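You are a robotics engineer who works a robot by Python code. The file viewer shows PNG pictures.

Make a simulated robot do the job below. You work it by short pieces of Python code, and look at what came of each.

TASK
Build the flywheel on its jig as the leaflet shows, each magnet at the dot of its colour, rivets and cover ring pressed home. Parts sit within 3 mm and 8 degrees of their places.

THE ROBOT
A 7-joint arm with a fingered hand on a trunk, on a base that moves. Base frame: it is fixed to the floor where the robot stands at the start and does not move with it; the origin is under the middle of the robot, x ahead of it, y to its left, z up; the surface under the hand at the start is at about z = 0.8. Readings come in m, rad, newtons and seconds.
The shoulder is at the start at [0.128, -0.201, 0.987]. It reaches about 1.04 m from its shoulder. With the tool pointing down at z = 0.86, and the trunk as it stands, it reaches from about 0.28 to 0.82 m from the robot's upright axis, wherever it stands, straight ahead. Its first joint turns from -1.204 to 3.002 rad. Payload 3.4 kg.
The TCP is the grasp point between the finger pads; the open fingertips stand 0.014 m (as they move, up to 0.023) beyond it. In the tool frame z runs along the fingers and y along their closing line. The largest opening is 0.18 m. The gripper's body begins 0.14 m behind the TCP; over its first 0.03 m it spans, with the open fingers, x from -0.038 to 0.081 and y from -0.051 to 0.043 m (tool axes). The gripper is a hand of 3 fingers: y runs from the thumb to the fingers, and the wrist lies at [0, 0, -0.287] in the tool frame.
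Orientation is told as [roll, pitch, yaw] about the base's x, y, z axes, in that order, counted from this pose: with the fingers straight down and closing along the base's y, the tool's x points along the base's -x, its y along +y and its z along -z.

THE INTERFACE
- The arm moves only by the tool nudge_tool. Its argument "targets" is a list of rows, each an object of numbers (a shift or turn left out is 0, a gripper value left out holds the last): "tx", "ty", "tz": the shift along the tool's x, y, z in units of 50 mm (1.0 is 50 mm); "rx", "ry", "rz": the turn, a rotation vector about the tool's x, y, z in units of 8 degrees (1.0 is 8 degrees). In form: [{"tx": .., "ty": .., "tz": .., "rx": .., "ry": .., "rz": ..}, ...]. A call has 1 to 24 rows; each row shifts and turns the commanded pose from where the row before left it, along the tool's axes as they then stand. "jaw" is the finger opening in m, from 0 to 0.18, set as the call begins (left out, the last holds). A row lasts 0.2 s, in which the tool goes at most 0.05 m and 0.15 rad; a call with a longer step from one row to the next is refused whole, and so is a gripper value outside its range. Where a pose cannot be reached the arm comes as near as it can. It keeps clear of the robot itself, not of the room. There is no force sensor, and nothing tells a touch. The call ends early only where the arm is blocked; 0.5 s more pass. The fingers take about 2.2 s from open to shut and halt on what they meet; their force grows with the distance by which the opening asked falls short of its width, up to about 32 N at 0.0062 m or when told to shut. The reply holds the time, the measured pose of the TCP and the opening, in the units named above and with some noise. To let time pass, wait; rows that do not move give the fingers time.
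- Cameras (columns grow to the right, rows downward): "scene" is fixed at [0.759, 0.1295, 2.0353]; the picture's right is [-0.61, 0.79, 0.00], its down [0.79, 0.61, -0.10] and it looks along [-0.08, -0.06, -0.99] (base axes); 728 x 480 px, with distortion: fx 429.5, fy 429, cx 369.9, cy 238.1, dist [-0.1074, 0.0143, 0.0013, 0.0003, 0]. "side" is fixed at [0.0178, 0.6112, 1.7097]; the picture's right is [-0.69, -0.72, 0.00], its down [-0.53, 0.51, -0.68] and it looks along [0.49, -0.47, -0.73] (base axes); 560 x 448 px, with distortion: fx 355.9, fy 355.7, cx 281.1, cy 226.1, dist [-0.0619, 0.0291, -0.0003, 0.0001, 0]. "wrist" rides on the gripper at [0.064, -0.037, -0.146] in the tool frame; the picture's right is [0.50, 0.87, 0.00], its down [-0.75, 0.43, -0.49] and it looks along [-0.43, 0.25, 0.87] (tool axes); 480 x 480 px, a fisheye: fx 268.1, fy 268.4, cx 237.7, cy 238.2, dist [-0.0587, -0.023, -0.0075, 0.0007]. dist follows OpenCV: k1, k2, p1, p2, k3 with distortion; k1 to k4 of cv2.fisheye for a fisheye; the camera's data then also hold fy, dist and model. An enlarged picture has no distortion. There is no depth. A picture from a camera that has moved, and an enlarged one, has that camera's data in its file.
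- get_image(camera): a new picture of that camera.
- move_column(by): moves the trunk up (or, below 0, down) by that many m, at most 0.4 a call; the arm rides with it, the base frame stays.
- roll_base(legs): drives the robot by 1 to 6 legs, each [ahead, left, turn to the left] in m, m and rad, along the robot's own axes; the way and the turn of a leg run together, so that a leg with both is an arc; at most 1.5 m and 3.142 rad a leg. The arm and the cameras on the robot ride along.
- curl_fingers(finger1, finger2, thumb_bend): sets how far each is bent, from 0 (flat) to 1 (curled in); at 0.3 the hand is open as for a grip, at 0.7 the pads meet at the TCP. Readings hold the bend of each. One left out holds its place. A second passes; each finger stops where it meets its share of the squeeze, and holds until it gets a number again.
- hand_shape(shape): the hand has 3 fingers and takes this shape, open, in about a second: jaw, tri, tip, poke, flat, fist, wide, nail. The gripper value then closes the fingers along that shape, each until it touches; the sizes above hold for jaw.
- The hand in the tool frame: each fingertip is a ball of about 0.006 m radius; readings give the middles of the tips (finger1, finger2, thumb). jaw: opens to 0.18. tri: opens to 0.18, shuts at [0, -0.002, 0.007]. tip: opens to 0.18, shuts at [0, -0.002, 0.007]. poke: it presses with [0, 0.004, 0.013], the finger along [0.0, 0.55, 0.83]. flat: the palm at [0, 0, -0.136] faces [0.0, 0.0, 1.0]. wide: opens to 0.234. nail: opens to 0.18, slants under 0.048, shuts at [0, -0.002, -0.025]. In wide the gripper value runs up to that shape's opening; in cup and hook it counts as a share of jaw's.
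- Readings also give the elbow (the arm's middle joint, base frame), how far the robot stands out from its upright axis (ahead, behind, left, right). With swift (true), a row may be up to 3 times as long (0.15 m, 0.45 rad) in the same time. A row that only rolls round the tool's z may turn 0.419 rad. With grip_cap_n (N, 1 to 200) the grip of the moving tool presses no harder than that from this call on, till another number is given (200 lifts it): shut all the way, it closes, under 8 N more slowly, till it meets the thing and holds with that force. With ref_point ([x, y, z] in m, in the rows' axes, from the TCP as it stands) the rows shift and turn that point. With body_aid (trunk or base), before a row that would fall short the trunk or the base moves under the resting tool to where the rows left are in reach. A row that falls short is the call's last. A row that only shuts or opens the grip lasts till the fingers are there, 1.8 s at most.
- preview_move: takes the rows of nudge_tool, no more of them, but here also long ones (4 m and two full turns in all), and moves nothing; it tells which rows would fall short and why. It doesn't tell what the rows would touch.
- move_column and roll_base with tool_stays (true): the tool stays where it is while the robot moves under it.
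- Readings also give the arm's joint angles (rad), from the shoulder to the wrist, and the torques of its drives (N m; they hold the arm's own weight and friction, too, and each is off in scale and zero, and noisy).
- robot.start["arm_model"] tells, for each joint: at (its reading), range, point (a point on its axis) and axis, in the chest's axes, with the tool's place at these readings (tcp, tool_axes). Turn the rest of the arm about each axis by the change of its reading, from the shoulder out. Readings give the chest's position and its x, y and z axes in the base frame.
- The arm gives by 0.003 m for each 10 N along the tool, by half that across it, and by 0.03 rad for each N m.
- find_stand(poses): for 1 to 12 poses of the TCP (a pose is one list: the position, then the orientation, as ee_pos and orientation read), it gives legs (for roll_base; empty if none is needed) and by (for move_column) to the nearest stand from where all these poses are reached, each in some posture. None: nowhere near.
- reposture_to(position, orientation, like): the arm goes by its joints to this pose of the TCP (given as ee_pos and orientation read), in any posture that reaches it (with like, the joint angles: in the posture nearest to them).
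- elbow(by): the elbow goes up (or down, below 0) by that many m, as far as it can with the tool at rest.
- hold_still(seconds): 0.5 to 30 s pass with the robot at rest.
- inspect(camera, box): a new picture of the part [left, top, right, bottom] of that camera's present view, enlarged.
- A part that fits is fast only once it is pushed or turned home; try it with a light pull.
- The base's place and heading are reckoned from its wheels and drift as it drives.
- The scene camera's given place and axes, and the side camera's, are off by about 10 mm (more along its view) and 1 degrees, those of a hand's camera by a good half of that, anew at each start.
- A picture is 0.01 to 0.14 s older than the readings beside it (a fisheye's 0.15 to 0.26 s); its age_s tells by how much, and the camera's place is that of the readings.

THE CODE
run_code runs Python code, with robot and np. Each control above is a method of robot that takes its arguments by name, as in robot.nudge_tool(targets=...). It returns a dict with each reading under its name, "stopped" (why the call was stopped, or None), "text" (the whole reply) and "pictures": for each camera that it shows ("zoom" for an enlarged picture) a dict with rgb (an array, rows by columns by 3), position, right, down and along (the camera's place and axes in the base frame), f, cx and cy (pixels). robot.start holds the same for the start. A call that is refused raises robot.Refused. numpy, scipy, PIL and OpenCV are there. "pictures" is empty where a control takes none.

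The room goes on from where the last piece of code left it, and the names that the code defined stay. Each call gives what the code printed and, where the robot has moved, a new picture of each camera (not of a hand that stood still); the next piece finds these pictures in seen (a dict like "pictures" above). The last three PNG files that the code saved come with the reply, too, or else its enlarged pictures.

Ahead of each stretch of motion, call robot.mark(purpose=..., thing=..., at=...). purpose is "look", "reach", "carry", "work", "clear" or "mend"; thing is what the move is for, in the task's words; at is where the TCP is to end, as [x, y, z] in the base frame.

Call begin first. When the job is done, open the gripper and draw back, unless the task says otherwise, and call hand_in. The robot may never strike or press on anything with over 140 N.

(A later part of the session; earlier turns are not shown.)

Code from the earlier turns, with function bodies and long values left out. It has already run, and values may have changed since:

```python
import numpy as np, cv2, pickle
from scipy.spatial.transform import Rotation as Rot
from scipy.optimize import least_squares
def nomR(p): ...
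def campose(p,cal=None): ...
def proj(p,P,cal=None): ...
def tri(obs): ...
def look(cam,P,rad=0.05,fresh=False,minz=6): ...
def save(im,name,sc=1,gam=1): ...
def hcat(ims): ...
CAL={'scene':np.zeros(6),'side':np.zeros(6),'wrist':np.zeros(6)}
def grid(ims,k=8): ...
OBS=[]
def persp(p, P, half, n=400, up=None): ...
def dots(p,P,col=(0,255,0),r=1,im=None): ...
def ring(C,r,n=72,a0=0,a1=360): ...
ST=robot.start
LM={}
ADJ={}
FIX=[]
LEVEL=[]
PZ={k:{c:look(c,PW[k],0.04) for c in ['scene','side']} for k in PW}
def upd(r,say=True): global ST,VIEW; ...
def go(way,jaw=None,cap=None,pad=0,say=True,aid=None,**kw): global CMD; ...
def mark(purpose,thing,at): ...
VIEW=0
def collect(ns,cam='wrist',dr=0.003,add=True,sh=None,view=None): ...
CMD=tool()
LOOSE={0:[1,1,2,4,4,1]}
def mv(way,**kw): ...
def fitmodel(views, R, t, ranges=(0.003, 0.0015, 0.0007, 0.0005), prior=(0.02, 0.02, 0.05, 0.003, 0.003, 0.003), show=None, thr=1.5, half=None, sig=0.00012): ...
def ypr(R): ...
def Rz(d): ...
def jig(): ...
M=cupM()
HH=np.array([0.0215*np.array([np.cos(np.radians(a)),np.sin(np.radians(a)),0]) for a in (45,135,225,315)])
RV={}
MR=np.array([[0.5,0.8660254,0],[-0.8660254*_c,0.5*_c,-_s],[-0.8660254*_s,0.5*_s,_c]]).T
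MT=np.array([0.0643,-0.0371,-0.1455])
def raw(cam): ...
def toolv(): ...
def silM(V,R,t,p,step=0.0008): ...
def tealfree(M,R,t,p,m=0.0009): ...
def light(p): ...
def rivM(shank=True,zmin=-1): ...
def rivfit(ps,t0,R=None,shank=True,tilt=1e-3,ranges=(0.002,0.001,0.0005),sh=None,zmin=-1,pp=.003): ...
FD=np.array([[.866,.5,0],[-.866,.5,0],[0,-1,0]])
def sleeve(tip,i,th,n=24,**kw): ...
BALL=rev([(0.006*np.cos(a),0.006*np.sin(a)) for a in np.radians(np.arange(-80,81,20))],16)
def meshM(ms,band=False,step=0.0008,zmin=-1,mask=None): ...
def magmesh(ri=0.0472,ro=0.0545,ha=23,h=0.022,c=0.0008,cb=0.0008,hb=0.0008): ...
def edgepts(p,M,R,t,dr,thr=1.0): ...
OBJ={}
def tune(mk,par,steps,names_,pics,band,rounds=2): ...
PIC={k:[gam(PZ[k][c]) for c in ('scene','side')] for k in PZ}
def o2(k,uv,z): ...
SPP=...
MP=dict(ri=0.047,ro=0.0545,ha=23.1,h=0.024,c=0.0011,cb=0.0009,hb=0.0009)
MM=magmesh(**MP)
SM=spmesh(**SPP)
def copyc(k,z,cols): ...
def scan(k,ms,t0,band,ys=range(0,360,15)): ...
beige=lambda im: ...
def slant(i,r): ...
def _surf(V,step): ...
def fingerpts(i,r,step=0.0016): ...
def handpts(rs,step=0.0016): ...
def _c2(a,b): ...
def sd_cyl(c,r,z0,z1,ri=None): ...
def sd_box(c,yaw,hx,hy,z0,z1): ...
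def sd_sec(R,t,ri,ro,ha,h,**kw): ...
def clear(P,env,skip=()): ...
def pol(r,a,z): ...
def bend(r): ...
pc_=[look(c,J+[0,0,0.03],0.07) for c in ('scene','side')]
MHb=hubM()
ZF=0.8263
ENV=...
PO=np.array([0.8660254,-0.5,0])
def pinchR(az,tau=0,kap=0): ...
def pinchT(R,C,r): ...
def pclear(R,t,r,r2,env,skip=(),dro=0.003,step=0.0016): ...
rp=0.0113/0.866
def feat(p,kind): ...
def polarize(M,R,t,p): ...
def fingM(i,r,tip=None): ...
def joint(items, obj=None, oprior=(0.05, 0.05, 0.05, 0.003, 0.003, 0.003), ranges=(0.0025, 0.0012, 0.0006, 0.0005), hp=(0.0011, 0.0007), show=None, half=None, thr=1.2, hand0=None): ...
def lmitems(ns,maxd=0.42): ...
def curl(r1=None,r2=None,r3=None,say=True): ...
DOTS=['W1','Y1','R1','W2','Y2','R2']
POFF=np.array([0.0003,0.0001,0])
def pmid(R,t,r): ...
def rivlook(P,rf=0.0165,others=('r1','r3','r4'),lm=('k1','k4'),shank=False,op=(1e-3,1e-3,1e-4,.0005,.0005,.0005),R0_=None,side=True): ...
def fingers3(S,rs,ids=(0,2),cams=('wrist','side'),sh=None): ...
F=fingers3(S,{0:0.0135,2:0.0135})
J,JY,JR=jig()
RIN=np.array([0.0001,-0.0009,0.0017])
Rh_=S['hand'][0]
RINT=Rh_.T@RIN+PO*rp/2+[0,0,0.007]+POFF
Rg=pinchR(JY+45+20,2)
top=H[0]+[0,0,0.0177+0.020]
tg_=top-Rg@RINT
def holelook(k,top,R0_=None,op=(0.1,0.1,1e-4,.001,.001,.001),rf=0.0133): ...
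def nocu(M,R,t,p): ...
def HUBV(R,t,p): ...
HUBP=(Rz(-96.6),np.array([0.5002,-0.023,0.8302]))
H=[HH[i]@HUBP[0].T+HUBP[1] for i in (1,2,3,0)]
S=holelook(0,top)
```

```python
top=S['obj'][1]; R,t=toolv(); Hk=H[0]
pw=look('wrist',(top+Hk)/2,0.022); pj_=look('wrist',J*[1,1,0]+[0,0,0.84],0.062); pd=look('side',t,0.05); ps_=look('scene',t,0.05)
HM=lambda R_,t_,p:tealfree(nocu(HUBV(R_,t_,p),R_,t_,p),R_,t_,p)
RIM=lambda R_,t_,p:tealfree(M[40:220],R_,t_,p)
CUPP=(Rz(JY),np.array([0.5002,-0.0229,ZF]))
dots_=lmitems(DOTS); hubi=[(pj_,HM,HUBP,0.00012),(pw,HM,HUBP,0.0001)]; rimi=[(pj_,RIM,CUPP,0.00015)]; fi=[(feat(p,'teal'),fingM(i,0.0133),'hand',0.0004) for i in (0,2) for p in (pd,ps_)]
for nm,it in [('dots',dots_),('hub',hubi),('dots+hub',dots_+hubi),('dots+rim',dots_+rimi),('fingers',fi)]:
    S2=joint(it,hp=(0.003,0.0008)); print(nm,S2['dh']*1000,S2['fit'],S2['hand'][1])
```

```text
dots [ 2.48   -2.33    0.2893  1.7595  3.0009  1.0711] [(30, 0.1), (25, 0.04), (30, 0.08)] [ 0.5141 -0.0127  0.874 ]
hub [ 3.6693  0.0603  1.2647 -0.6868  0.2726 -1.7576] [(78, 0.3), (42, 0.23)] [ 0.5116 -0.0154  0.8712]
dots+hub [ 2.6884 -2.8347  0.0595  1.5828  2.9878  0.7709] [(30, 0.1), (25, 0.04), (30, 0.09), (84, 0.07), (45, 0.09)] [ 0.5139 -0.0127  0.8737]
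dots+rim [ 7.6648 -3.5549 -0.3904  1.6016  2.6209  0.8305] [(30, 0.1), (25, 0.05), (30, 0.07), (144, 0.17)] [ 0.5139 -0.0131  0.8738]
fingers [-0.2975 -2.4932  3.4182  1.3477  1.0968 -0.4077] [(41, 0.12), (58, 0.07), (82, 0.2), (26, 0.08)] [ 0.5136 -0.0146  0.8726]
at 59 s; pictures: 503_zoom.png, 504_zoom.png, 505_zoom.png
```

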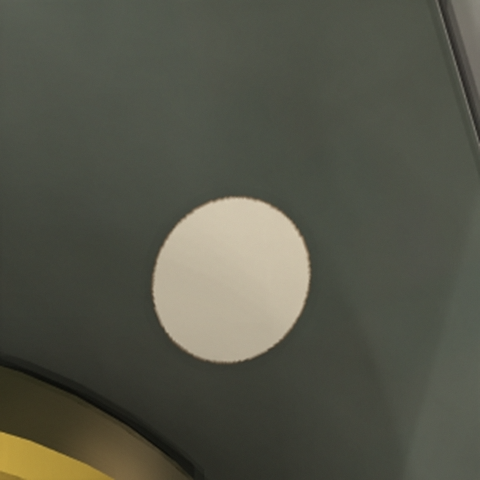

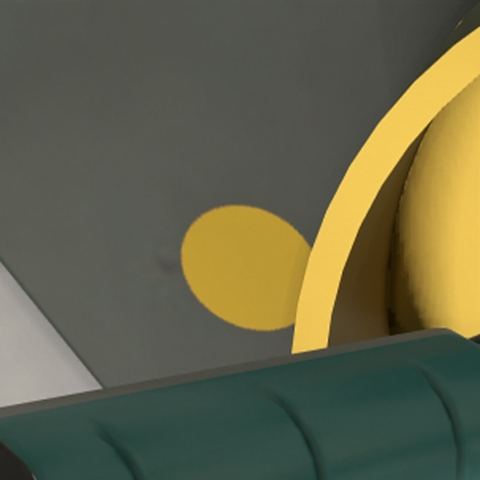

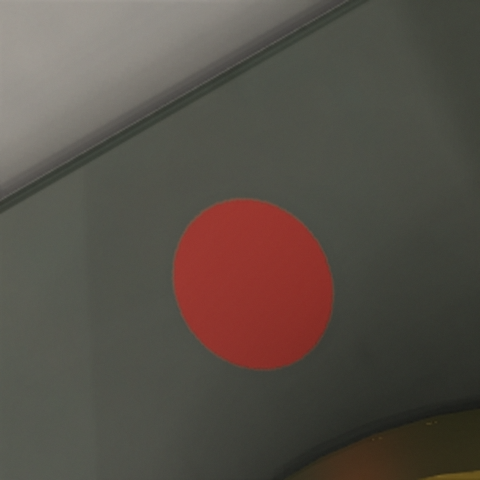

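```python
lib22=r'''
def ba2(verbose=False,sp=0.0006,sr=0.002):
    from scipy.sparse import lil_matrix
    cnt={}
    for o in OBS: cnt[o[0]]=cnt.get(o[0],0)+1
    names=sorted(n for n in cnt if cnt[n]>1); ob=[o for o in OBS if cnt[o[0]]>1]
    views=sorted({o[4] for o in ob if o[1]['cam']=='wrist'}); VP={o[4]:o[1] for o in ob if o[1]['cam']=='wrist'}
    for n in names:
        if n not in LM: LM[n]=tri([(o[1],o[2]) for o in ob if o[0]==n])[0]
    cams=['scene','side','wrist']; ni={n:i for i,n in enumerate(names)}; vi={v:i for i,v in enumerate(views)}
    x0=np.concatenate([CAL[c] for c in cams]+[ADJ.get(v,np.zeros(6)) for v in views]+[LM[n] for n in names]); nv=len(views); o0=18+6*nv
    def pre(L):
        return (np.array([nomR(o[1]) for o in L]),np.array([o[1]['position'] for o in L]),np.array([o[1]['f'] for o in L]),np.array([(np.array(o[2])-[o[1]['cx'],o[1]['cy']]) for o in L]),np.array([cams.index(o[1]['cam']) for o in L],int),np.array([o[3] for o in L]))
    A=pre(ob); L=np.array([ni[o[0]] for o in ob]); V=np.array([vi[o[4]] if o[1]['cam']=='wrist' else -1 for o in ob]); B=pre(FIX); XB=np.array([o[0] for o in FIX])
    tie=[t for t in TIE if t[0] in ni and t[1] in vi]
    TL=np.array([ni[t[0]] for t in tie],int); TV=np.array([vi[t[1]] for t in tie],int); TC=np.array([VP[t[1]]['position'] for t in tie]).reshape(-1,3)
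    TD=np.array([nomR(VP[t[1]])@MR.T@(t[2]-MT) for t in tie]).reshape(-1,3); TS=np.array([t[3] for t in tie])
    lev=np.array([nomR(VP[v])@MR.T@(MT-[0,0,-0.15]) for v in views]); LO=np.array([LOOSE.get(v,[1]*6) for v in views])
    def rep(A,X,cal,adj):
        Rn,pos,f,uv,ci,sg=A; R=Rn@Rot.from_rotvec(cal[:,:3]).as_matrix()[ci]; P=pos+np.einsum('nij,nj->ni',Rn,cal[ci,3:])
        if adj is not None: R=Rot.from_rotvec(adj[:,:3]).as_matrix()@R; P=P+adj[:,3:]
        q=np.einsum('nij,ni->nj',R,X-P); return (q[:,:2]/q[:,2:]*f[:,None]-uv)/sg[:,None]
    def res(x,parts=False):
        cal=x[:18].reshape(3,6); adj=np.vstack([x[18:o0].reshape(-1,6),np.zeros(6)]); X=x[o0:].reshape(-1,3)
        r1=rep(A,X[L],cal,adj[V]); r2=rep(B,XB,cal,None); a=adj[:-1]
        pr=[cal[0]/([.012]*3+[.007,.007,.015]),cal[1]/([.012]*3+[.007,.007,.015]),cal[2]/([.008]*3+[.004,.004,.008])]
        ra=np.hstack([a[:,:3]/[sr,sr,2*sr],(a[:,3:]-np.cross(a[:,:3],lev))/sp])/LO
        rt=(TC+adj[TV,3:]+TD+np.cross(adj[TV,:3],TD)-X[TL])/TS[:,None] if len(tie) else np.zeros((0,3))
        rl=[]
        for g,s in LEVEL:
            z=np.array([X[ni[n],2] for n in g if n in ni])
            if len(z)>1: rl.append((z-z.mean())/s)
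        if parts: return r1,r2,ra,rt
        rob=lambda r:(r/np.sqrt(np.sqrt(1+(r**2).sum(1,keepdims=True)/4))).ravel()
        return np.concatenate([rob(r1),rob(r2)]+pr+[rob(ra.reshape(-1,3)),rob(rt)]+rl)
    o=least_squares(res,x0,x_scale=1e-3,method='lm',max_nfev=6000); x=o.x
    for i,c in enumerate(cams): CAL[c]=x[6*i:6*i+6].copy()
    for v in views: ADJ[v]=x[18+6*vi[v]:24+6*vi[v]].copy()
    for n in names: LM[n]=x[o0+3*ni[n]:o0+3*ni[n]+3].copy()
    if verbose:
        r1,r2,ra,rt=res(x,True); sd=np.sqrt(np.diag(np.linalg.inv(o.jac.T@o.jac)))
        print('rms',np.sqrt((r1**2).mean()).round(2),'fix',np.round(r2,1).tolist(),'tie',np.round(rt[-4:],1).tolist())
        for i,c in enumerate(cams): print(c,CAL[c],'sd',sd[6*i:6*i+6])
        print('worst',[(ob[i][0],ob[i][1]['cam'],ob[i][4],np.round(r1[i],1).tolist()) for i in np.argsort(-np.abs(r1).max(1))[:4]])
        print('J',jig()); print({v:np.round(ra[vi[v]],1).tolist() for v in views})
def addfingers(rs,cams=('wrist','side','scene'),hand=None,sh=None):
    R,t=toolv() if hand is None else hand; ps=[feat(look(c,t,0.05),'teal') for c in cams]
    for p in ps:
        if p['cam']=='wrist': p['adj']=ADJ.get(VIEW)
    for i,r in rs.items():
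        tip=FD[i]*r+[0,0,0.007]; V=np.vstack([sleeve(tip,i,slant(i,r),n=32),BALL+tip])-tip; n='f%d@%d'%(i,VIEW); got=[]
        f=lambda R_,t_,p:polarize(silM(V,R_,t_,p,0.0012)[0],R_,t_,p)
        for p in ps:
            try: a=fitmodel([(p,f)],R,t+R@tip,ranges=(0.003,0.0015,0.0007),prior=(1e-4,1e-4,1e-4,.0015,.0015,.0015),thr=6,sig=0.0002)
            except Exception: continue
            Mx=f(a[0],a[1],p); d=edgepts(p,Mx,a[0],a[1],0.001); good=np.abs(d)<0.0003; T=Mx[good,3:6]@a[0].T; T=T@campose(p)[0][:,:2]
            ev=np.linalg.eigvalsh(T.T@T) if good.sum()>2 else [0]
            if ev[0]>7:
                l=light(p); l.pop('adj',None); got.append((n,l,proj(p,a[1]),0.0003*p['f']/np.linalg.norm(a[1]-p['position']),VIEW))
        if len(got)>1: OBS.extend(got); LM[n]=t+R@tip; TIE.append((n,VIEW,tip,0.0007)); print(n,[g[1]['cam'] for g in got])
'''
open('lib22.py','w').write(lib22); exec(lib22)
TIE=[]
print(collect(DOTS+['k1','k4'],dr=0.004,off=(-0.0016,-0.003,0))); ba2()
addfingers({0:0.0137,2:0.0128}); ba2(True)
print(toolv()[1])
```

```text
{'W1': [-1.93, -2.94], 'Y2': [-1.41, -2.93], 'R2': [-1.57, -3.11]}
f0@33 ['wrist', 'side', 'scene']
f2@33 ['wrist', 'side', 'scene']
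rms 0.33 fix [[-0.1, -0.8], [-0.5, -0.9], [-1.1, -0.0]] tie [[0.1, 0.9, 0.0], [0.3, 0.6, 0.9]]
scene [-0.0008  0.0029 -0.0065 -0.0014  0.0035  0.0204] sd [0.002  0.0016 0.0012 0.002  0.0024 0.0017]
side [-0.0002  0.0014 -0.0015 -0.0036  0.0047  0.0074] sd [0.0012 0.0012 0.0011 0.0014 0.0014 0.0016]
wrist [ 0.0014 -0.0127  0.0032  0.0075 -0.0023 -0.0073] sd [0.001  0.0013 0.0016 0.0003 0.0003 0.0006]
worst [('f0@33', 'wrist', 33, [-0.1, 2.1]), ('f2@33', 'wrist', 33, [0.4, 2.0]), ('f2@33', 'side', 33, [-1.2, 0.1]), ('W1', 'side', 0, [1.1, 0.1])]
J (array([ 0.5001, -0.0234,  0.8125]), -5.963428524717902, 0.07625378392823769)
{0: [0.3, -0.1, 0.2, 0.1, 0.3, 0.2], 3: [0.5, -0.2, 0.1, 0.6, -0.4, 0.6], 4: [-0.3, 0.1, 0.0, 0.2, -0.8, -3.4], 5: [-1.4, 0.2, -0.2, 0.3, -0.6, -0.4], 7: [-1.4, -3.5, 0.1, -0.9, 2.5, -3.3], 8: [0.4, -0.0, -0.4, 0.4, 1.6, 1.0], 12: [0.2, -0.0, -0.1, -0.0, 0.3, -0.0], 15: [0.5, 1.0, 0.0, -1.0, 0.3, -1.5], 16: [-0.3, 0.2, -0.4, -0.7, -0.2, 0.9], 17: [-0.1, 0.5, 0.2, -1.4, -0.7, 1.4], 20: [-1.1, 1.0, 0.2, 0.3, -1.4, 0.1], 33: [4.2, -2.0, 0.2, 1.3, 0.8, 0.8]}
[ 0.5137 -0.014   0.8734]
at 59 s; pictures: 513_zoom.png, 514_zoom.png, 515_zoom.png
```

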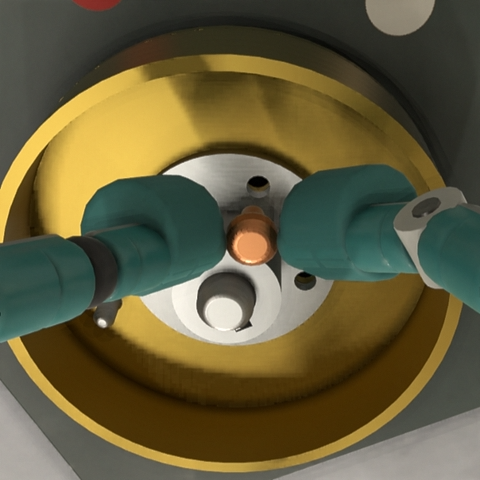

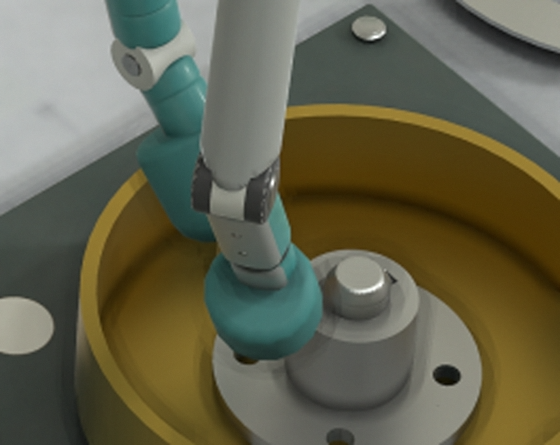

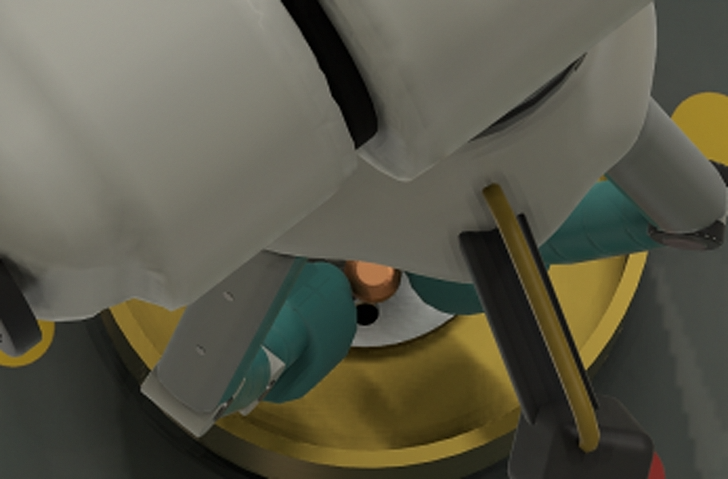

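```python
src=lib22.split('def addfingers')[0].replace('def ba2(','def ba3(')
src=src.replace("x0=np.concatenate([CAL[c] for c in cams]+[ADJ.get(v,np.zeros(6)) for v in views]+[LM[n] for n in names])","x0=np.concatenate([CAL[c] for c in cams]+[ADJ.get(v,np.zeros(6)) for v in views]+[LM[n] for n in names]+[np.zeros(6)])")
src=src.replace("X=x[o0:].reshape(-1,3)","X=x[o0:-6].reshape(-1,3); KK[:]=x[-6:]")
src=src.replace("return (q[:,:2]/q[:,2:]*f[:,None]-uv)/sg[:,None]","w=q[:,:2]/q[:,2:]; th=np.arctan(np.linalg.norm(w,axis=1)); s=(1+KK[ci]+KK[3+ci]*th**2); w=w*(np.tan(th*s)/np.tan(th))[:,None] if FISH else w*s[:,None]; return (w*f[:,None]-uv)/sg[:,None]")
src=src.replace("+[rob(ra.reshape(-1,3)),rob(rt)]+rl","+[rob(ra.reshape(-1,3)),rob(rt)]+rl+[x[-6:]/KS]")
src=src.replace("    for i,c in enumerate(cams): CAL[c]=x[6*i:6*i+6].copy()\n    for v in views: ADJ[v]=x[18+6*vi[v]:24+6*vi[v]].copy()\n    for n in names: LM[n]=x[o0+3*ni[n]:o0+3*ni[n]+3].copy()\n","    print('cost',o.cost,'K',x[-6:],'sd',np.sqrt(np.diag(np.linalg.inv(o.jac.T@o.jac)))[-6:],'wrist',x[12:18])\n")
exec(src); KK=np.zeros(6)
for FISH,KS in [(False,np.ones(6)*1e-6),(False,np.array([.01,.01,.01,1e-6,1e-6,1e-6])),(True,np.array([.01,.01,.01,1e-6,1e-6,1e-6])),(True,np.ones(6)*0.02)]: ba3()
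```

```text
cost 44.65849089487578 K [ 0.  0. -0. -0.  0.  0.] sd [0. 0. 0. 0. 0. 0.] wrist [ 0.0014 -0.0127  0.0032  0.0075 -0.0023 -0.0073]
cost 44.27221042086366 K [ 0.0049  0.0033 -0.0002 -0.      0.      0.    ] sd [0.0074 0.006  0.0017 0.     0.     0.    ] wrist [ 0.0015 -0.0126  0.0032  0.0075 -0.0023 -0.0073]
cost 43.80063611700038 K [-0.0014  0.0047  0.0006 -0.      0.      0.    ] sd [0.005  0.0048 0.0007 0.     0.     0.    ] wrist [ 0.0013 -0.0126  0.0031  0.0074 -0.0023 -0.0074]
cost 42.77668777565611 K [ 0.0062  0.0021 -0.0004 -0.0059  0.0068  0.0007] sd [0.0092 0.0074 0.0017 0.0069 0.0109 0.0011] wrist [ 0.0016 -0.0126  0.0032  0.0074 -0.0022 -0.0072]
at 59 s; pictures: none, as the robot has not moved
```

```python
J,JY,JR=jig()
for k in ['r1','r3','r4']:
    a=rivfit([PZ[k]['scene'],PZ[k]['side']],RV[k+'f']+[0,0,0.0008],shank=k!='r3'); print(k,(a[1]-RV[k+'f'])*1000); RV[k+'f']=a[1]
for k in list(OBJ):
    ms=MM if k[0]=='m' else SM; ms=magmesh(**{**MP,'h':0.0235}) if k[0]=='m' else SM
    a=fitmodel([(p,meshM(ms,k[0]=='m')) for p in PIC[k]],OBJ[k][0],OBJ[k][1]+[0,0,0.0007],ranges=(0.001,0.0006),prior=(1e-3,1e-3,0.05,.003,.003,.003),thr=0.7); print(k,np.round((a[1]-OBJ[k][1])*1000,1),a[1],ypr(a[0])); OBJ[k]=(Rz(np.degrees(np.arctan2(a[0][1,0],a[0][0,0]))),a[1])
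a=fitmodel([(p,MHb) for p in pc_],Rz(JY-90),J+[0,0,0.0187],ranges=(0.0015,0.0007,0.0005),prior=(.001,.001,.03,.003,.003,.003)); print('hub',a[1],ypr(a[0])); hb=a
a=fitmodel([(p,M[40:220]) for p in pc_],Rz(JY),J+[0,0,0.0147],ranges=(0.0015,0.0007,0.0005),prior=(.001,.001,.0001,.003,.003,.003)); print('cup',a[1],ypr(a[0]))
print(J,LM['k1'],LM['k4'])
```

```text
r1 [0.2361 0.0715 0.8762]
r3 [ 0.3784 -0.06    0.8471]
r4 [ 0.4031 -0.1997  0.8317]
mY2 [ 0.4 -0.   0.2] [0.5069 0.345  0.8291] yaw -17.15 tilt(x,y) 0.21 0.27
mR2 [ 0.3 -0.2  0.6] [0.5755 0.256  0.8295] yaw 49.79 tilt(x,y) -0.16 -0.14
s4 [ 0.3 -0.   0.5] [0.4811 0.2974 0.8212] yaw -30.48 tilt(x,y) 0.06 0.15
s3 [ 0.3 -0.1  0.6] [0.5054 0.2436 0.8214] yaw 46.45 tilt(x,y) 0.01 -0.06
s5 [ 0.3 -0.2  0.9] [0.5996 0.1476 0.8216] yaw 167.86 tilt(x,y) 0.01 -0.05
s1 [ 0.2 -0.1  0.4] [0.3787 0.1298 0.8158] yaw 19.04 tilt(x,y) -0.04 -0.07
s2 [0.1 0.2 0.4] [0.4039 0.162  0.8209] yaw 8.70 tilt(x,y) -0.04 -0.02
s6 [ 0.6 -0.2  0.9] [0.8018 0.5454 0.8153] yaw 106.15 tilt(x,y) -0.00 -0.02
mW1 [ 0.2 -0.1  0.3] [0.4552 0.1892 0.83  ] yaw -114.85 tilt(x,y) -0.07 -0.09
mR1 [ 0.4  0.1 -0. ] [0.3986 0.3418 0.8233] yaw -48.52 tilt(x,y) 0.22 0.06
hub [ 0.5004 -0.0232  0.831 ] yaw -96.91 tilt(x,y) -0.00 0.03
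cup [ 0.5003 -0.0228  0.8276] yaw -5.96 tilt(x,y) -0.21 0.36
[ 0.5001 -0.0234  0.8125] [0.6382 0.3331 0.8191] [0.6242 0.1984 0.8192]
at 59 s; pictures: none, as the robot has not moved
```

```python
ZT=0.8003; ZM=0.8060; ZF=0.8271; MP['h']=0.0235; MM=magmesh(**MP)
def mkenv():
    E=dict(table=lambda P:P[:,2]-ZT, mat=sd_box([0.5419,0.2752],-5.95,0.125,0.16,0.79,ZM), rack=sd_box([0.6312,0.2658],-5.95,0.012,0.091,0.8,0.8191),
     plate=sd_box(J,JY,0.096,0.096,0.79,J[2]), floor=sd_cyl(J,0.058,0.81,ZF), wall=sd_cyl(J,0.0581,0.82,ZF+0.025,0.0548), flange=sd_cyl(J,0.029,0.82,ZF+0.004),
     boss=sd_cyl(J,0.0135,0.82,ZF+0.026), spindle=sd_cyl(J,0.007,0.82,0.860), pin0=sd_cyl(pol(0.039,0,0),0.003,0.82,0.8375), pin1=sd_cyl(pol(0.039,180,0),0.003,0.82,0.8375))
    for k in ['r1','r3','r4']: E[k]=sd_cyl(RV[k+'f'],0.0057,RV[k+'f'][2]-0.0177,RV[k+'f'][2])
    for k in OBJ: E[k]=sd_sec(*OBJ[k],**(MP if k[0]=='m' else SPP))
    E['mY1']=sd_box([0.402,0.262],-22,0.013,0.023,0.79,0.814); E['mW2']=sd_box([0.533,0.458],20,0.023,0.013,0.79,0.813); return E
ENV=mkenv(); EJ={k:ENV[k] for k in ['plate','floor','wall','flange','boss','spindle','pin0','pin1']}
HUBP=(Rz(-96.7),np.array([0.5003,-0.0232,0.8310])); H=[HH[i]@HUBP[0].T+HUBP[1] for i in (1,2,3,0)]
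def holelook(k,top,R0_=None,op=(0.1,0.1,1e-4,.001,.001,.001),rf=0.0133):
    raw('wrist'); R,t=toolv(); Hk=H[k]
    pw=look('wrist',(top+Hk)/2,0.022); pj_=look('wrist',J*[1,1,0]+[0,0,0.84],0.05); pd=look('side',t,0.05); ps_=look('scene',t,0.05); sh=[]
    HM=lambda R_,t_,p:tealfree(nocu(HUBV(R_,t_,p),R_,t_,p),R_,t_,p)
    S0=joint(lmitems(DOTS),hp=(0.002,0.0008),ranges=(0.005,0.002,0.001))
    items=[(feat(pw,'cu'),rivM(True),'obj'),(pw,HM,HUBP,0.0001),(feat(pd,'cu'),cuvis(rivM(True)),'obj'),(feat(ps_,'cu'),cuvis(rivM(False)),'obj'),(pj_,HM,HUBP,0.00015)]
    items+=[(feat(p,'teal'),fingM(i,rf),'hand',0.001) for i in (0,2) for p in (pd,ps_)]+lmitems(DOTS)
    Rh_,th_=S0['hand']; top0=th_+Rh_@RINT if top is None or np.linalg.norm(th_+Rh_@RINT-top)<0.004 else top
    S=joint(items,(np.eye(3) if R0_ is None else R0_,top0),oprior=op,show=sh,hp=(0.002,0.0008),half=0.025,hand0=th_)
    R,t=S['hand']; Ro,to=S['obj']; tip=to+Ro@[0,0,-0.0177]; print(S['fit'],np.round(S['dh']*1000,1))
    print('top',to,ypr(Ro),'in tool',np.round((R.T@(to-t)-RINT)*1000,2),'| tip-hole mm',np.round((tip-Hk)*1000,2),'bias',t-CMD[1]); S['tip']=tip
    save(grid([cv2.resize(s,(490,490)) for s in sh[:4]],4),'a.png',gam=0.8); return S
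def cuvis(f):
    def g(R,t,p):
        Mx=f(R,t,p)
        if len(Mx)==0: return Mx
        fl=p['rgb'].astype(float); cu=((fl[...,0]-fl[...,1])/(fl[...,0]+fl[...,1]+20)>0.11).astype(np.uint8); cu=cv2.dilate(cv2.morphologyEx(cu,cv2.MORPH_OPEN,np.ones((3,3),np.uint8)),np.ones((7,7),np.uint8))
        uv=np.round(proj(p,Mx[:,:3]@R.T+t)).astype(int); return Mx[cu[np.clip(uv[:,1],0,cu.shape[0]-1),np.clip(uv[:,0],0,cu.shape[1]-1)]>0]
    return g
S=holelook(0,S['obj'][1]+[0,0,0.0008])
```

```text
[(43, 0.11), (46, 0.1), (0, None), (18, 0.03), (83, 0.07), (18, 0.27), (24, 0.26), (24, 0.34), (21, 0.37), (30, 0.1), (24, 0.04), (30, 0.08)] [ 3.4 -2.2 -0.1  1.4  2.1  0.4]
top [ 0.5169 -0.0099  0.8656] yaw 0.00 tilt(x,y) -0.18 -3.27 in tool [-0.58  0.54  2.27] | tip-hole mm [-0.2   1.01 16.92] bias [-0.0011  0.0018  0.0026]
at 59 s; pictures: a.png
```

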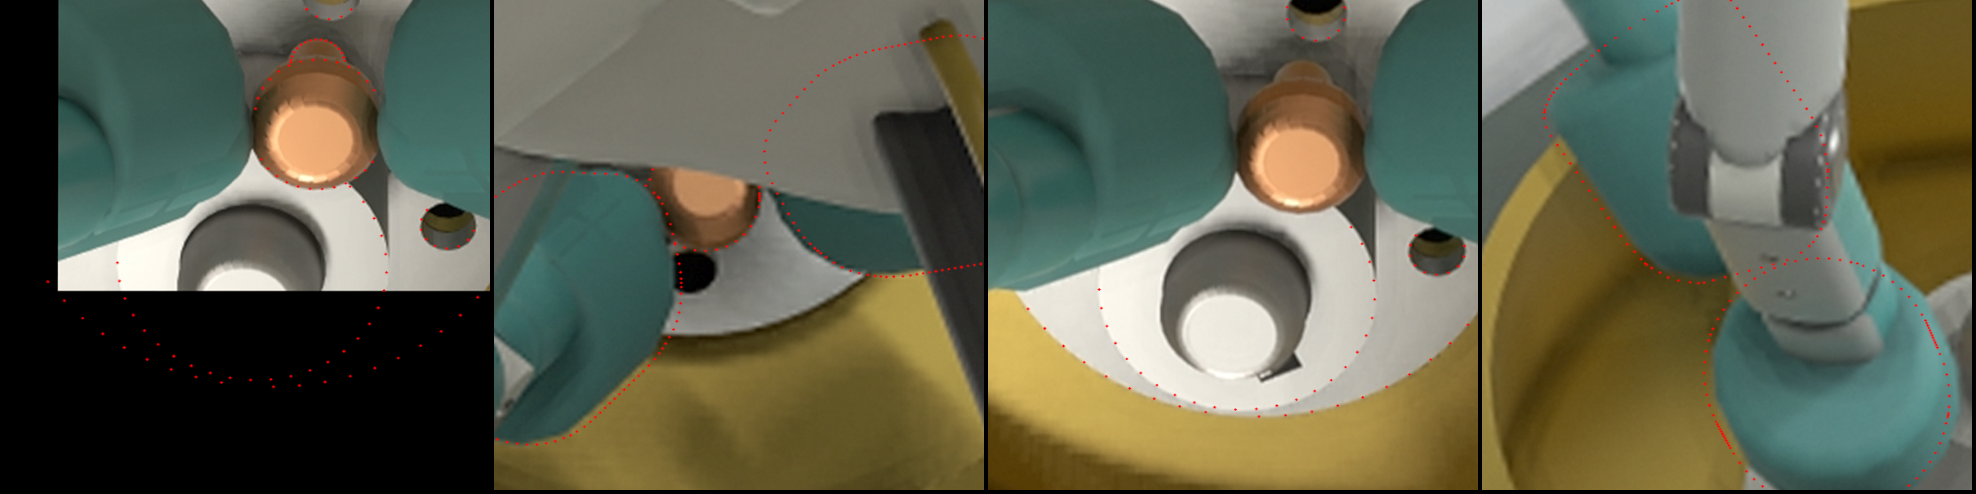

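```python
d=np.array([-0.0001,-0.0012,-0.0155]); R,t=S['hand']
print('clearance',[clear(handpts([0.0137,0.096,0.0128])@R.T+t+d*[1,1,f],EJ) for f in (0.4,0.7,1.0,1.35)])
r=go([(CMD[1]+d*[1,1,0.3],CMD[0],0.15),(CMD[1]+d,CMD[0],0.12)],rnd=0.002)
S=holelook(0,S['obj'][1]+d+[0,0,0.001],S['obj'][0],op=(0.03,0.03,1e-4,.0004,.0004,.0004))
```

```text
clearance [(0.004097014986057893, 'boss'), (0.001727759795798614, 'boss'), (0.0010076708629549926, 'boss'), (0.0009644972727513074, 'pin0')]
t=60.3 pos [ 0.5133 -0.0149  0.8588] yaw -150.90 | err mm [-1.4  1.7  3.6] mrad [-0.6 -2.3 -1.7] w 0.0087 stop None
   q [1.859, 0.749, -1.696, 2.089, -1.484, 1.532, -0.749] tips [[12.3, 7.3, 6.9], [-84.0, 47.8, 6.5], [0.1, -13.1, 6.6]] bend [0.67, 0.3, 0.67]
[(37, 0.08), (51, 0.08), (0, None), (14, 0.32), (91, 0.08), (38, 0.42), (39, 0.25), (79, 0.35), (21, 0.36), (26, 0.04), (30, 0.11)] [-0.7 -0.5  0.1  0.1 -0.6  0.1]
top [ 0.5167 -0.0109  0.8537] yaw -0.02 tilt(x,y) 0.55 -0.64 in tool [ 0.94 -0.53 -1.1 ] | tip-hole mm [-0.63 -0.85  4.97] bias [-0.002   0.0002  0.0029]
at 60 s; pictures: scene, wrist, side, a.png
```

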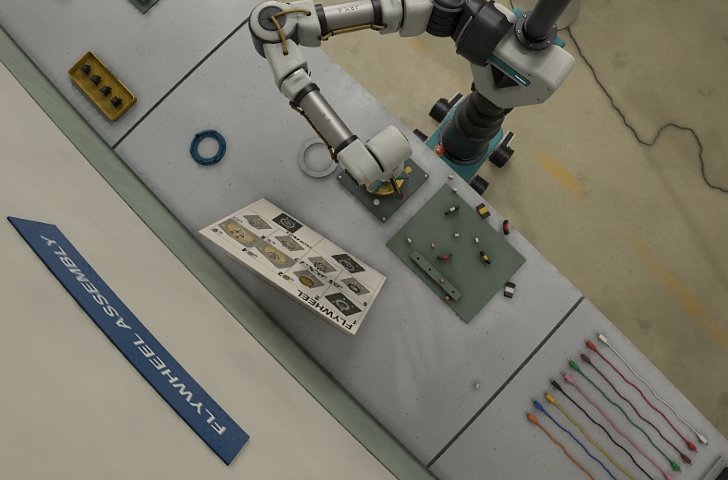

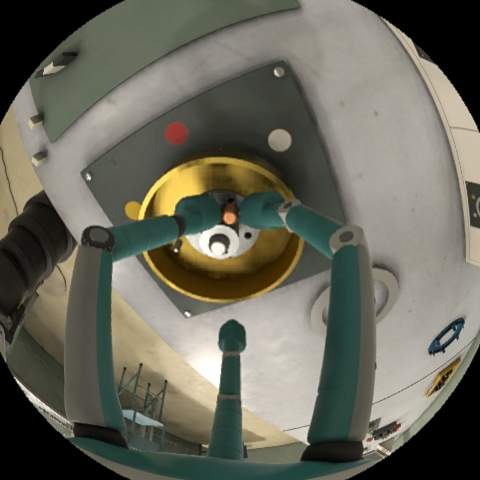

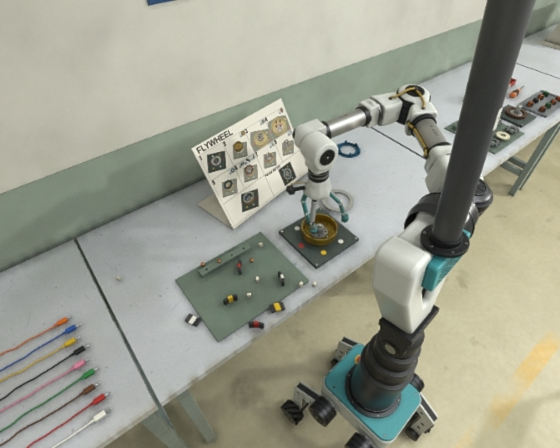

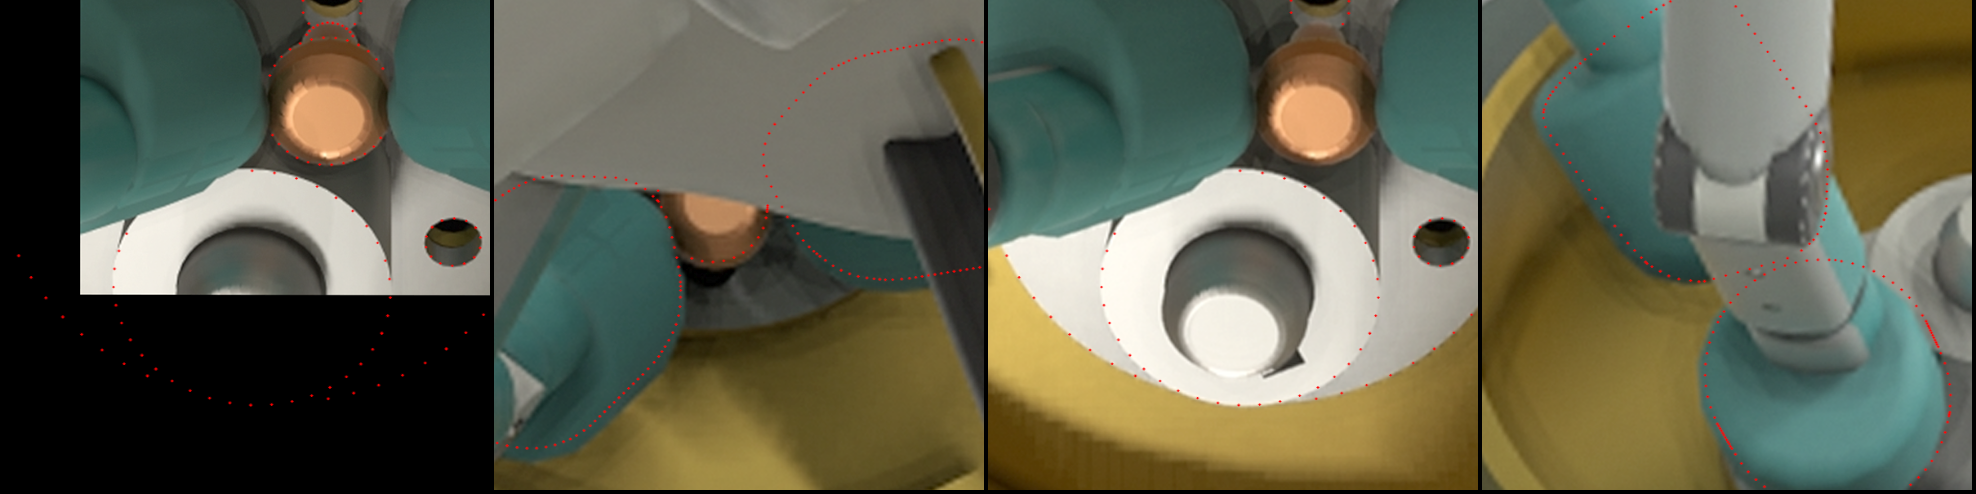

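```python
R,t=S['hand']; pw=look('wrist',H[0]+[0,0,0.008],0.012); pw['adj']=S['adj']
q=persp(pw,H[0]+[0,0,0.008],0.012,700); im=dots(q,ring(H[0],0.003,40),(0,255,0)); im=dots(q,[H[0]+[0,0,z] for z in (0,0.002,0.004,0.006,0.0218)],(0,255,255),r=2,im=im); im=dots(q,ring(H[0]+[0,0,0.0218],0.0035,30),(0,255,255),im=im); im=dots(q,ring(H[0]+[0,0,0.0041],0.0014,20),(255,255,0),im=im)
p2=look('scene',H[0]+[0,0,0.01],0.02); q2=persp(p2,H[0]+[0,0,0.01],0.012,700); im2=dots(q2,ring(H[0],0.003,40),(0,255,0)); im2=dots(q2,np.vstack([ring(H[0]+[0,0,0.0218],0.0035,30),ring(H[0]+[0,0,0.0164],0.0057,40)]),(0,255,255),im=im2)
save(hcat([im,im2]),'a.png',gam=0.6)
fi=[(feat(look(c,t,0.05),'teal'),fingM(i,r_),'hand',0.0004) for i,r_ in ((0,0.0137),(2,0.0128)) for c in ('side','scene')]
S2=joint(fi,hp=(0.003,0.0008)); print(S2['hand'][1],S2['fit'],S2['hand'][1]+S2['hand'][0]@RINT-H[0],'wrist',t)
```

```text
[ 0.5129 -0.0157  0.8578] [(41, 0.2), (58, 0.07), (82, 0.19), (25, 0.12)] [-0.0007 -0.0013  0.0213] wrist [ 0.5126 -0.0164  0.8581]
at 60 s; pictures: a.png
```

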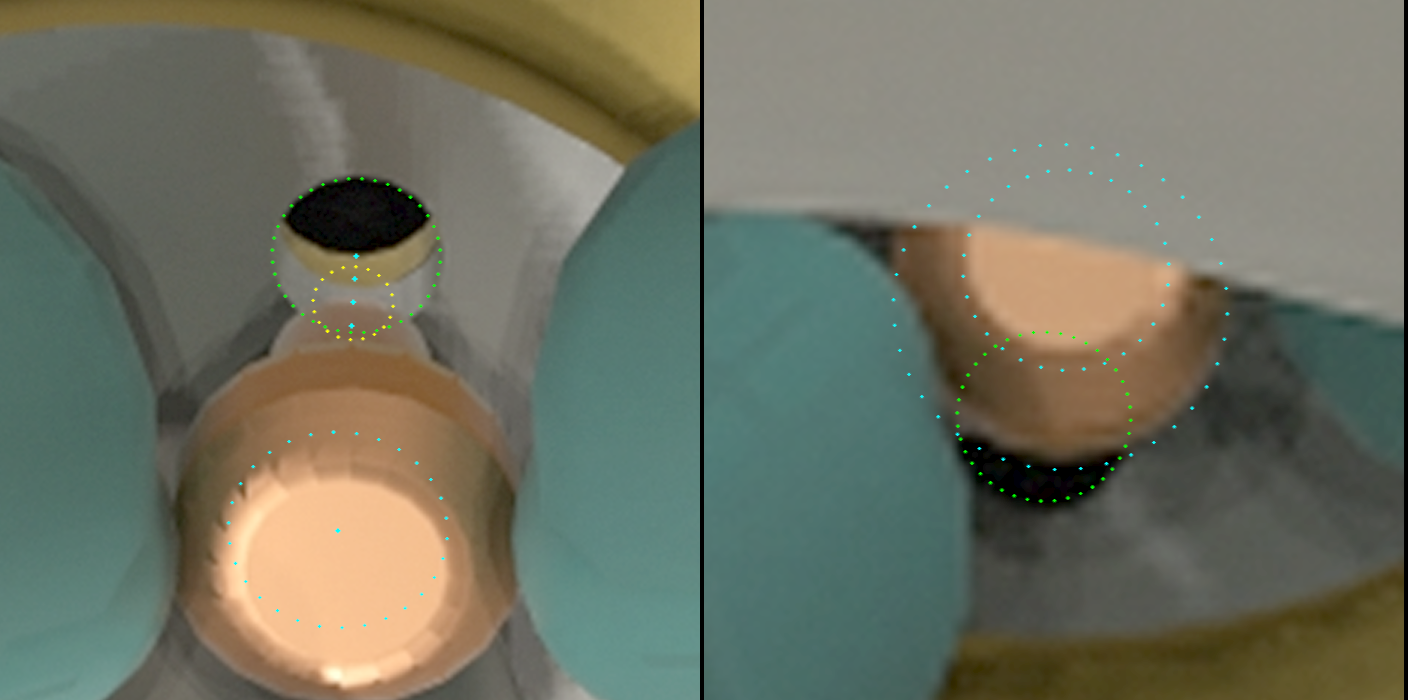

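```python
def tipview(k,S,ztip):
    pw=look('wrist',H[k]+[0,0,0.008],0.012); pw['adj']=S['adj']; ims=[]
    for p in (pw,look('scene',H[k]+[0,0,0.01],0.02),look('side',H[k]+[0,0,0.01],0.02)):
        q=persp(p,H[k]+[0,0,0.008],0.012,640,up=[0,0,1] if p['cam']=='side' else None); im=dots(q,ring(H[k],0.003,40),(0,255,0))
        im=dots(q,np.vstack([ring(H[k]+[0,0,ztip+0.0177],0.0035,30),ring(H[k]+[0,0,ztip+0.0123],0.0057,40)]),(0,255,255),im=im); ims.append(dots(q,ring(H[k]+[0,0,ztip],0.0016,20),(255,255,0),im=im))
    save(hcat(ims),'a.png',gam=0.6)
def handfit(rs={0:0.0137,2:0.0128},k=0):
    raw('wrist'); R,t=toolv(); ps=[feat(look(c,t,0.05),'teal') for c in ('side','scene')]
    S2=joint([(p,fingM(i,r_),'hand',0.0004) for i,r_ in rs.items() for p in ps],hp=(0.003,0.0008)); print('by fingers',S2['hand'][1],S2['fit'],'tip-hole',np.round((S2['hand'][1]+S2['hand'][0]@RINT-H[k]-[0,0,0.0177])*1000,2)); return S2
d=np.array([0.0005,0.0007,-0.004])
r=go([(CMD[1]+d,CMD[0],0.06)],pad=1)
S=holelook(0,S['obj'][1]+d,S['obj'][0],op=(0.03,0.03,1e-4,.0004,.0004,.0002)); S2=handfit()
tipview(0,S,0.0005)
```

```text
t=61.0 pos [ 0.5143 -0.0156  0.856 ] yaw -150.90 | err mm [-0.9  0.3  4.8] mrad [-0.6 -2.3 -1.7] w 0.0087 stop None
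   q [1.854, 0.747, -1.7, 2.084, -1.491, 1.529, -0.75] tips [[12.3, 7.3, 6.9], [-84.0, 47.8, 6.5], [0.1, -13.1, 6.6]] bend [0.67, 0.3, 0.67]
[(37, 0.08), (50, 0.05), (0, None), (5, 0.36), (92, 0.07), (17, 0.33), (27, 0.26), (34, 0.28), (10, 0.25), (23, 0.05), (30, 0.1)] [ 1.5 -1.1 -0.1 -1.4  0.4 -0.3]
top [ 0.5169 -0.0108  0.8497] yaw -0.02 tilt(x,y) 1.58 -0.92 in tool [ 0.77 -0.32 -0.4 ] | tip-hole mm [-0.75 -0.62  0.97] bias [-0.0023 -0.0001  0.0036]
by fingers [ 0.514  -0.0151  0.8547] [(41, 0.16), (56, 0.1), (81, 0.24), (25, 0.13)] tip-hole [ 0.38 -0.71  0.5 ]
at 61 s; pictures: scene, wrist, side, a.png
```

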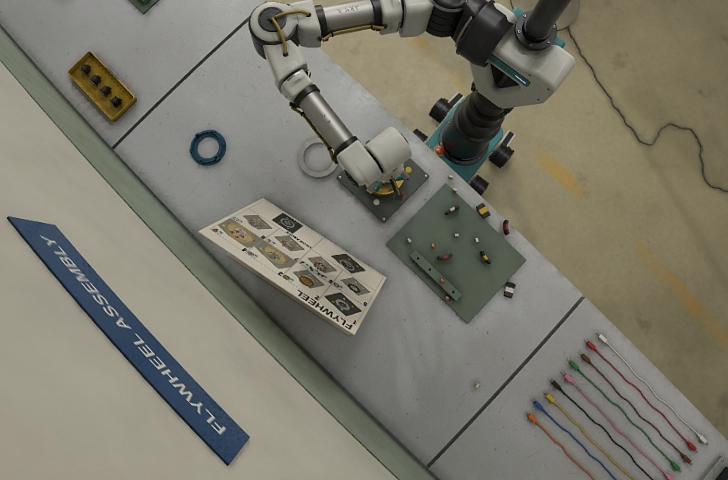

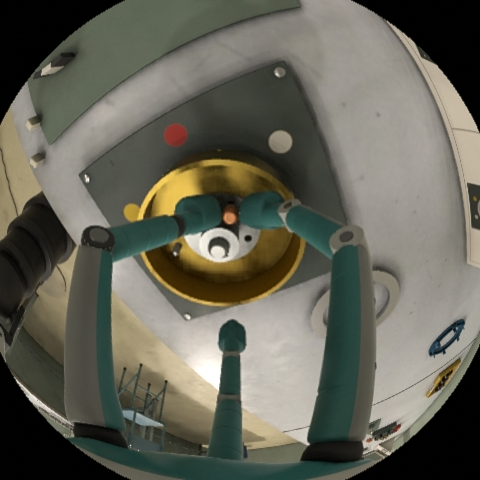

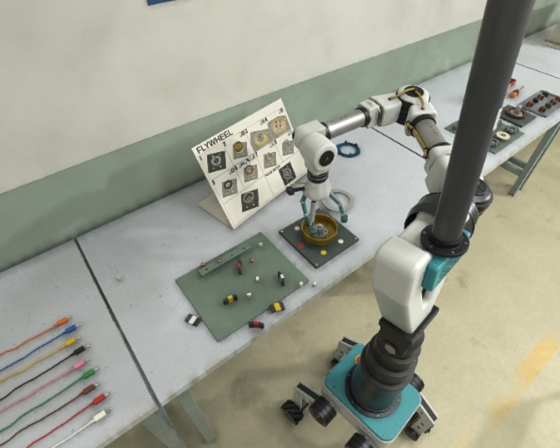

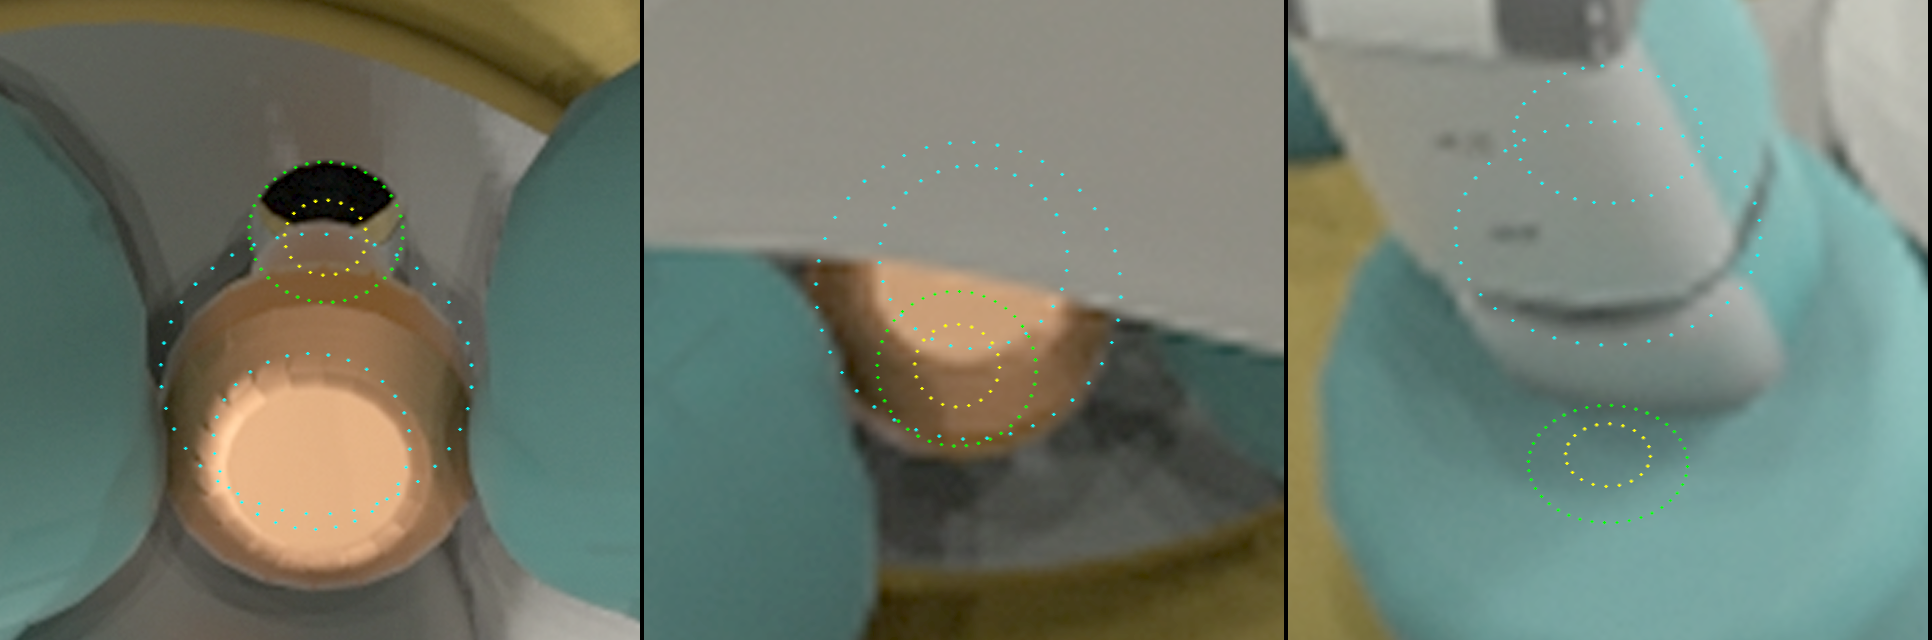

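```python
r=upd(robot.hold_still(seconds=0.5))
S=holelook(0,S['obj'][1],S['obj'][0],op=(0.03,0.03,1e-4,.0004,.0004,.0002)); S2=handfit()
tipview(0,S,0.0005)
```

```text
t=61.5 pos [ 0.5144 -0.0155  0.8559] yaw -150.90 | err mm [-0.8  0.4  4.7] mrad [-0.6 -2.3 -1.7] w 0.0087 stop None
   q [1.854, 0.747, -1.7, 2.084, -1.491, 1.529, -0.749] tips [[12.3, 7.3, 6.9], [-84.0, 47.8, 6.5], [0.1, -13.1, 6.6]] bend [0.67, 0.3, 0.67]
[(39, 0.09), (51, 0.06), (0, None), (12, 0.36), (90, 0.09), (32, 0.15), (47, 0.34), (83, 0.24), (25, 0.36), (30, 0.13), (19, 0.03), (30, 0.06)] [ 1.5 -1.8 -0.2 -0.7  0.8 -1.4]
top [ 0.5178 -0.0104  0.8486] yaw 0.02 tilt(x,y) 0.87 -3.37 in tool [ 0.7  -0.2  -0.55] | tip-hole mm [ 0.32  0.51 -0.1 ] bias [-0.0014  0.0004  0.0023]
by fingers [ 0.5141 -0.015   0.8545] [(39, 0.14), (60, 0.11), (81, 0.23), (25, 0.15)] tip-hole [ 0.44 -0.59  0.27]
at 62 s; pictures: scene, wrist, side, a.png
```

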